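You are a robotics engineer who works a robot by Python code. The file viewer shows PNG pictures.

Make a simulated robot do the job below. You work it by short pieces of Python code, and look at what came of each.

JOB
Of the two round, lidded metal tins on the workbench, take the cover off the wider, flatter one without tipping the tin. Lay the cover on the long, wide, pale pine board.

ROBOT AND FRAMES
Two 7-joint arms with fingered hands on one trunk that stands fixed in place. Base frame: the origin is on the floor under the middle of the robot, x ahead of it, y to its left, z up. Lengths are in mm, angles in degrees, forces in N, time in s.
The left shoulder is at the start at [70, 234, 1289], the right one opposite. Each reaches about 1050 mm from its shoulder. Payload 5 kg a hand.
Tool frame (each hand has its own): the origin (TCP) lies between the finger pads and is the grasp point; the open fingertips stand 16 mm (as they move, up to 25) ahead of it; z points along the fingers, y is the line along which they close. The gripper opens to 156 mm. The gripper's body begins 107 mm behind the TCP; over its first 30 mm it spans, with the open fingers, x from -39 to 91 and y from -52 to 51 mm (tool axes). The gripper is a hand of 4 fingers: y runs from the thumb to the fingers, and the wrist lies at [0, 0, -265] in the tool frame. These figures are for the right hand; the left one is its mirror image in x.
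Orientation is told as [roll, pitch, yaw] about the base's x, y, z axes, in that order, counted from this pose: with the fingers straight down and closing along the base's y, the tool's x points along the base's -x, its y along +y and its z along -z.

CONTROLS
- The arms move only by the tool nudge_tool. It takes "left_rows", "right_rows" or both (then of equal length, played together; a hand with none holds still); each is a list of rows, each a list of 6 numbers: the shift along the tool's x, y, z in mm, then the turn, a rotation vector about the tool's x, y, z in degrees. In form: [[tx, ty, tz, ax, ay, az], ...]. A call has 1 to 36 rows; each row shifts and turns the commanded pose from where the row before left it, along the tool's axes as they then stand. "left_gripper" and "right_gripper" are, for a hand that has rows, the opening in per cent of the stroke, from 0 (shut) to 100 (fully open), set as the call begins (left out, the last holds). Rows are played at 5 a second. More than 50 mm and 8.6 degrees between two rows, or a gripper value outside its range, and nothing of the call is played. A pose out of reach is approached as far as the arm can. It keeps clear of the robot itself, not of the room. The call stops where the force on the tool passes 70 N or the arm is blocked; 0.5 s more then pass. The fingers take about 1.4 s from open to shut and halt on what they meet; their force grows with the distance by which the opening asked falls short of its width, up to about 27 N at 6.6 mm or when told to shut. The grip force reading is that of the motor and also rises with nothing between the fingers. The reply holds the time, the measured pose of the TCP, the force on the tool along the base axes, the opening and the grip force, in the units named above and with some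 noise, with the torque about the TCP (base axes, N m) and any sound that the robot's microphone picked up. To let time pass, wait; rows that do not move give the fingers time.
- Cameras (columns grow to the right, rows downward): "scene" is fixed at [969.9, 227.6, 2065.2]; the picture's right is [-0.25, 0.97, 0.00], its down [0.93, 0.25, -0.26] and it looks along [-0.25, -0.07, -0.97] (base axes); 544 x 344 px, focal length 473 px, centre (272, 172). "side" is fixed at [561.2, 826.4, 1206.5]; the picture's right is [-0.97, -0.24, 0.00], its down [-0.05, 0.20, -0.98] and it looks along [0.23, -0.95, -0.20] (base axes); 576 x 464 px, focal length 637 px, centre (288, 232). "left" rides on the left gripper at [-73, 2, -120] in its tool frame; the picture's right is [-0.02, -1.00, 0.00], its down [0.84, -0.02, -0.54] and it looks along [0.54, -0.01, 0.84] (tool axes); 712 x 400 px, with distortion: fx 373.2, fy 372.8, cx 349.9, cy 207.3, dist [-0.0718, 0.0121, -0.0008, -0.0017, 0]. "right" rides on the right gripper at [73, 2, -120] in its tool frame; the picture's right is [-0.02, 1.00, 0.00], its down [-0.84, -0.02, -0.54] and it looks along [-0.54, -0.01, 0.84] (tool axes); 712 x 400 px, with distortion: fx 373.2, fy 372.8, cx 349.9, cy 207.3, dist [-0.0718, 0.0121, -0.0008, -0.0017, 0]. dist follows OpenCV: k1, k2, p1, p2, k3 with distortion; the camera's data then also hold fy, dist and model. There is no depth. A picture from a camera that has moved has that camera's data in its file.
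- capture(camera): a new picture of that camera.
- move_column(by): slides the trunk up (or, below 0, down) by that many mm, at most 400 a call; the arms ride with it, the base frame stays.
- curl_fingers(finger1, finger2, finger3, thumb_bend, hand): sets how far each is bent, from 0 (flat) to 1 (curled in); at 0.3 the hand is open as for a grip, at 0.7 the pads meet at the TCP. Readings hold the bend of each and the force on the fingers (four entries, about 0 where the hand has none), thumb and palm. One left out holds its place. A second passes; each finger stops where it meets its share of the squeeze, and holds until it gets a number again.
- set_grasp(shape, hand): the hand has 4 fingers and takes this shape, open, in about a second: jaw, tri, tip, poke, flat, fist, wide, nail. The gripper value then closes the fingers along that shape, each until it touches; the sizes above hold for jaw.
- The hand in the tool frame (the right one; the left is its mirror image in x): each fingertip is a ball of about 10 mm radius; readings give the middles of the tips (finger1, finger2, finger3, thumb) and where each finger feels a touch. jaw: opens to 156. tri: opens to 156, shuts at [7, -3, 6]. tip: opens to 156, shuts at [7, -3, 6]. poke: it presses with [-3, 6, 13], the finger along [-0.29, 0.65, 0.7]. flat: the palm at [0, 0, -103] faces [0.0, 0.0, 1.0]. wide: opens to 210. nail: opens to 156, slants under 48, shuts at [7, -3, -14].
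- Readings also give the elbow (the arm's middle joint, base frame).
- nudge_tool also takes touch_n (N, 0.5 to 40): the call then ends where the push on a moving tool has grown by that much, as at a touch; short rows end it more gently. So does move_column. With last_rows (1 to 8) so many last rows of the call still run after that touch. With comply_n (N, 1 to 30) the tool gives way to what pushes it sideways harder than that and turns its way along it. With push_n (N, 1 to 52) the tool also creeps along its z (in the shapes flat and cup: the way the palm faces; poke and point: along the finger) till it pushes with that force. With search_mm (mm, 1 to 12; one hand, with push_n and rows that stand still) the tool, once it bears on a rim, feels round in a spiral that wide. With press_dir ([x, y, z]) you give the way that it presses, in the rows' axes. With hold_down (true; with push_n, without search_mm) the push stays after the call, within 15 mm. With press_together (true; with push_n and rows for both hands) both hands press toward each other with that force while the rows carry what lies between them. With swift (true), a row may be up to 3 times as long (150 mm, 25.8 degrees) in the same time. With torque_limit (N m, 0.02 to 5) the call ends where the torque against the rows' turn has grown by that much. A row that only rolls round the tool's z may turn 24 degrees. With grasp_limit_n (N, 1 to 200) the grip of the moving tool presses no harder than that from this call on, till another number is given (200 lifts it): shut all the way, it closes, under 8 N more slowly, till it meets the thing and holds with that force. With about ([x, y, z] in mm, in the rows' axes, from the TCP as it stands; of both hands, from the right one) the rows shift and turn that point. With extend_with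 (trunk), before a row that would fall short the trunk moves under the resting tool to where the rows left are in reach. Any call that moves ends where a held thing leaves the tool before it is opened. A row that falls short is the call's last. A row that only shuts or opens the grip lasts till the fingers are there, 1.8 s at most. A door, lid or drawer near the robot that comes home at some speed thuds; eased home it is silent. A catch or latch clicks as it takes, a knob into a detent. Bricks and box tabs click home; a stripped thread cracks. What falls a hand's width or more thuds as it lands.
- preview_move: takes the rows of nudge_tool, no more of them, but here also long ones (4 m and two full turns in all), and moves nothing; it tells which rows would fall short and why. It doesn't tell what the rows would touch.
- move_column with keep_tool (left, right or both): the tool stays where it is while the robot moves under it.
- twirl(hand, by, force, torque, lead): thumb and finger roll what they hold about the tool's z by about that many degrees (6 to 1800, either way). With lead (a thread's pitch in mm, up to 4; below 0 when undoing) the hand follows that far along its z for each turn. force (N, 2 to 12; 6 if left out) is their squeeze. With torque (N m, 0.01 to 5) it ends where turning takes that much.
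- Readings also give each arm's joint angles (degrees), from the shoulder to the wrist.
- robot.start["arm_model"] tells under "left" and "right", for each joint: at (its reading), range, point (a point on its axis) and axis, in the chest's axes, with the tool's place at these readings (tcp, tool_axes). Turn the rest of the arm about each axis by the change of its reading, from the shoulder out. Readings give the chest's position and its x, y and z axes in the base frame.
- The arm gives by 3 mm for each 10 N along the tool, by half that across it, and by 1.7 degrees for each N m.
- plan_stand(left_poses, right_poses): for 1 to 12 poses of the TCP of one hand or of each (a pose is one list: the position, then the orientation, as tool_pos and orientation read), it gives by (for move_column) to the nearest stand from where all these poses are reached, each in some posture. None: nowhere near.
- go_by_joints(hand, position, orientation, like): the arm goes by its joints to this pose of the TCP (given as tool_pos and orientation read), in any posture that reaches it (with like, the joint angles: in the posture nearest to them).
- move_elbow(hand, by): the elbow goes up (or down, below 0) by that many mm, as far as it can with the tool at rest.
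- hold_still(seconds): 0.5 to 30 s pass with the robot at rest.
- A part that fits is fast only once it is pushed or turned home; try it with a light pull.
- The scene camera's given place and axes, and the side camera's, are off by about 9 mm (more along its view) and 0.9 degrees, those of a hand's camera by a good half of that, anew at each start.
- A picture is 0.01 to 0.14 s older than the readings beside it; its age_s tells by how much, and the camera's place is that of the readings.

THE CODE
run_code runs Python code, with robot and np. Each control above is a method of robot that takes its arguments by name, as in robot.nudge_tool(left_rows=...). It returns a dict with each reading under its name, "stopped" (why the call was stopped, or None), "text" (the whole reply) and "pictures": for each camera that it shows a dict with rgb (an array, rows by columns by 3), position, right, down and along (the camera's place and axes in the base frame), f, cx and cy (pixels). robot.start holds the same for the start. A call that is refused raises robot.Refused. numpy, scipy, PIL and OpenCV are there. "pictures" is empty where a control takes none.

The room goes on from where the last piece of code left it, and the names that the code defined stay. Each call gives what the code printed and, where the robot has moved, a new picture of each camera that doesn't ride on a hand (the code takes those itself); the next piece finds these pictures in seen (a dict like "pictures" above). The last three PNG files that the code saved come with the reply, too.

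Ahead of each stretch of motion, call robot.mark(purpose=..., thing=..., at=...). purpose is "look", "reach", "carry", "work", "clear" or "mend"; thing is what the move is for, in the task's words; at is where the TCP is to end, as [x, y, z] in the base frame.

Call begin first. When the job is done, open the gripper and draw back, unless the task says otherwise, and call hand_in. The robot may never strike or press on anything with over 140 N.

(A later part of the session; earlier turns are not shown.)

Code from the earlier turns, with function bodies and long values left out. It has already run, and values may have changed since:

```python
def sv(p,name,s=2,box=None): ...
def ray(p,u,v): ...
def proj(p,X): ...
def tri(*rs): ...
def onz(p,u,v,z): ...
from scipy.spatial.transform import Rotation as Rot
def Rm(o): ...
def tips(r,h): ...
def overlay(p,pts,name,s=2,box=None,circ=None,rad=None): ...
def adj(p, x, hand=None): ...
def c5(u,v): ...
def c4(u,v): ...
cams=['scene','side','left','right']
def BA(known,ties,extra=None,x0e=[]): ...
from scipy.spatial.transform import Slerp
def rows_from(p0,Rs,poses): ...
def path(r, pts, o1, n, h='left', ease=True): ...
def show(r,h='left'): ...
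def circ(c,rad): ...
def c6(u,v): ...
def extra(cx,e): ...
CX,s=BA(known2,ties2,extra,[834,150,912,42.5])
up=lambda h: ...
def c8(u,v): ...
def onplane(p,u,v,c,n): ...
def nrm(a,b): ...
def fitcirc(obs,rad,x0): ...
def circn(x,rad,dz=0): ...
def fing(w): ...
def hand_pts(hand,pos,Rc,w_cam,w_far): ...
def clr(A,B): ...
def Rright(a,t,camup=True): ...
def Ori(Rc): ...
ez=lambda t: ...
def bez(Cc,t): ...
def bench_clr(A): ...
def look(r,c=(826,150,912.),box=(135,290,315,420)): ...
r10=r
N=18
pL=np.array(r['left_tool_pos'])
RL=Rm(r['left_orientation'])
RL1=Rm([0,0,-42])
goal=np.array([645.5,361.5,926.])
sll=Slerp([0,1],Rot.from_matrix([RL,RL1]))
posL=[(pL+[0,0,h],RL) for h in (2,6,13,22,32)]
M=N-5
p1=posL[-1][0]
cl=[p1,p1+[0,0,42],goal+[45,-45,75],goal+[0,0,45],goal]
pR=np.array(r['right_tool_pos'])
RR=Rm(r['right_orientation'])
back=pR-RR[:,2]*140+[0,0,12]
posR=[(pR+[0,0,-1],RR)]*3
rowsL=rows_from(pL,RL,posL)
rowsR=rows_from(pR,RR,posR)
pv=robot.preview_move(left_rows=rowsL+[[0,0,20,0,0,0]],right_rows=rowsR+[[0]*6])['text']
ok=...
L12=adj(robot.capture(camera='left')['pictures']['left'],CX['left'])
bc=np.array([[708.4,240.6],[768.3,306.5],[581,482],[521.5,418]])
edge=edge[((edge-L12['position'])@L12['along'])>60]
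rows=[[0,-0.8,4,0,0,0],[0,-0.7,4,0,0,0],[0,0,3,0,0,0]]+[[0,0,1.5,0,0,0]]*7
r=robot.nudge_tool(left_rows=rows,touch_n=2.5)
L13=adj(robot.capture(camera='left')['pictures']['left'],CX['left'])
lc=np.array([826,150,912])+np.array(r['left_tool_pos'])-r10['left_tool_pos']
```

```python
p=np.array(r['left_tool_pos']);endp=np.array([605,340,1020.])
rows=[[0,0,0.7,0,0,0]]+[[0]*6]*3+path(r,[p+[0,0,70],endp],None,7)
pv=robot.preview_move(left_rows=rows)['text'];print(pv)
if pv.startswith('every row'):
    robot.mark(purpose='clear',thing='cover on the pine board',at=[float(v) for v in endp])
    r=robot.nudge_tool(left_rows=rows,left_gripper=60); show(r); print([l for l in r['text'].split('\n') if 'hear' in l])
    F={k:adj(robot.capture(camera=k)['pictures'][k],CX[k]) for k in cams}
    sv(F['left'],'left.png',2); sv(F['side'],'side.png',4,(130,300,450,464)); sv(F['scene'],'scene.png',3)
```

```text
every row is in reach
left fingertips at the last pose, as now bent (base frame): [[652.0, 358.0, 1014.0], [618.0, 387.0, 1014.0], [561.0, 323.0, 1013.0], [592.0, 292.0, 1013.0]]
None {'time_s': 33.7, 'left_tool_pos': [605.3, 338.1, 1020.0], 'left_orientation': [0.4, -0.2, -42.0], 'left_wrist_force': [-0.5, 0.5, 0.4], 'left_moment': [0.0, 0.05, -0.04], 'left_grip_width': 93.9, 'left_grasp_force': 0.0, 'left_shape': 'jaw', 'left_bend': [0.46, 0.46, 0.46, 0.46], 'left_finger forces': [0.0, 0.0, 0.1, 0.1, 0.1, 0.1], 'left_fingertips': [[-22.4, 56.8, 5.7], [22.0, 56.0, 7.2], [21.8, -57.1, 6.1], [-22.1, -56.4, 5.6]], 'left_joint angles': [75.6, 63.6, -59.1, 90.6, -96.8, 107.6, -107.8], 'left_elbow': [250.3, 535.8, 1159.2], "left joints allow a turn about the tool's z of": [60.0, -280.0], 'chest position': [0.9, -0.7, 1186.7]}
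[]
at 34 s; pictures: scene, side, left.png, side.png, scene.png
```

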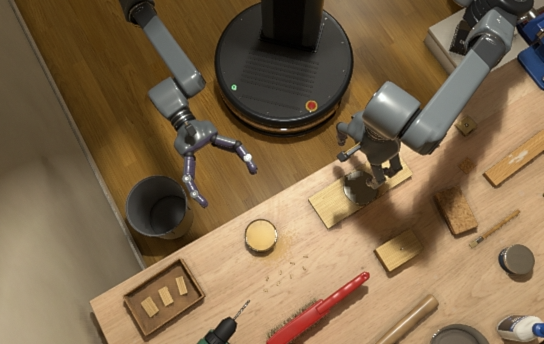

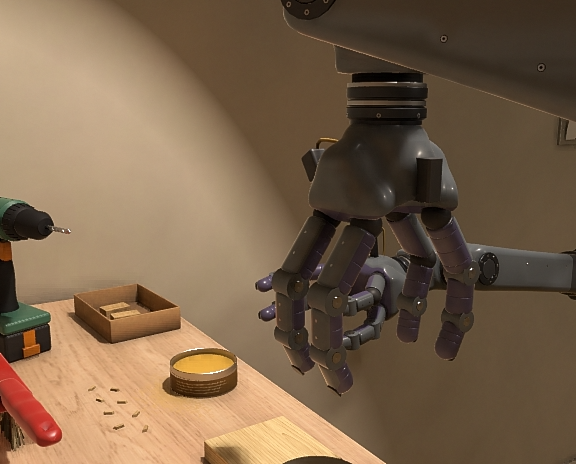

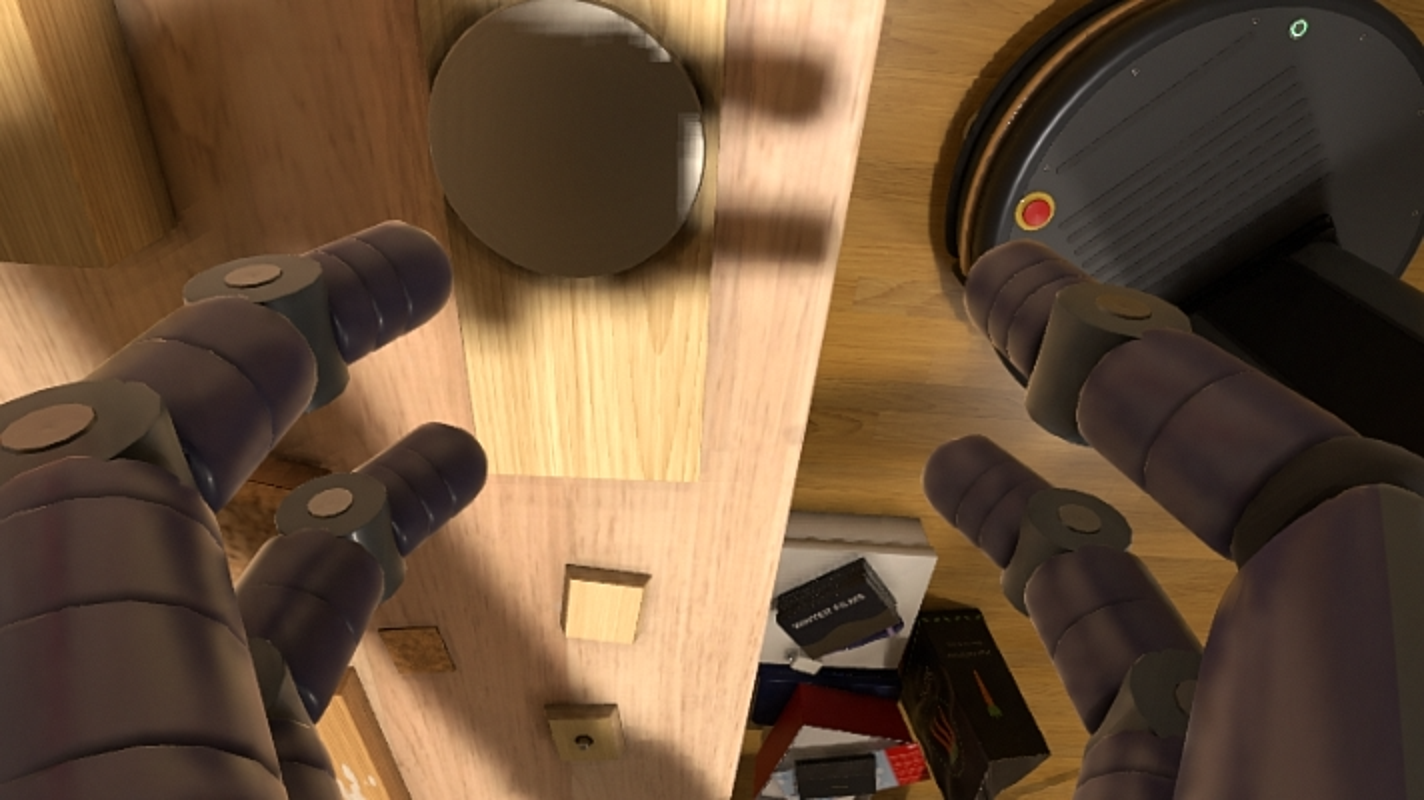

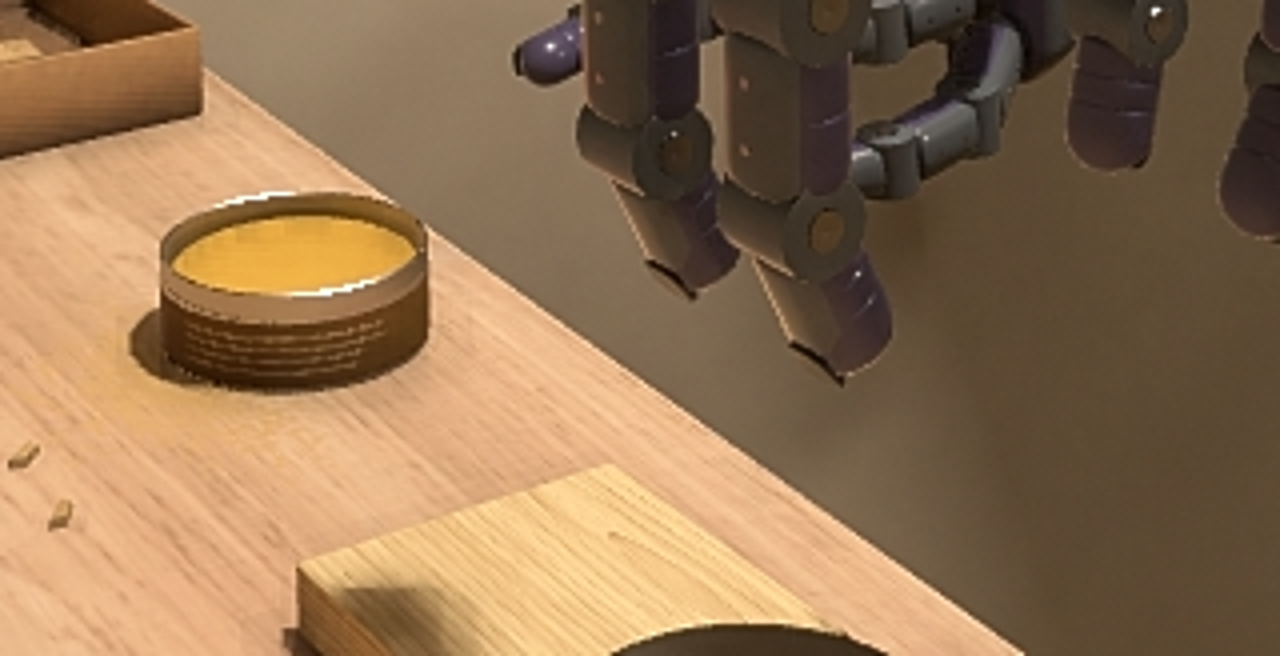

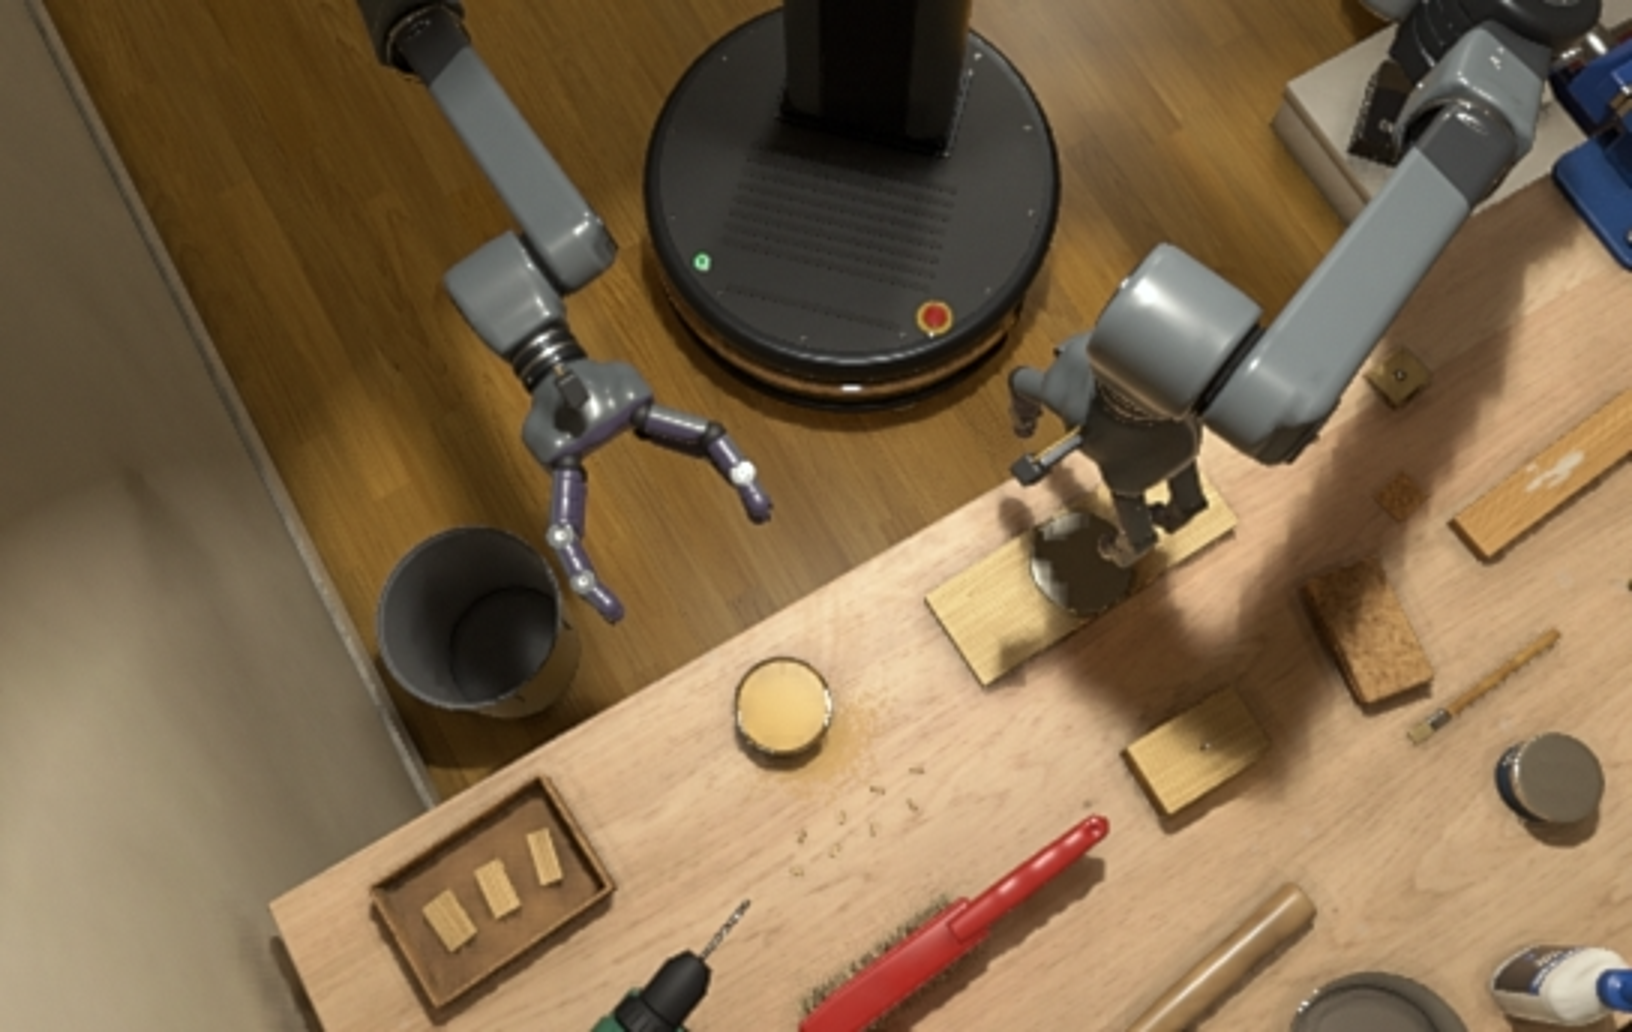

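Request:
hand_in()

```text
Handed in.
```

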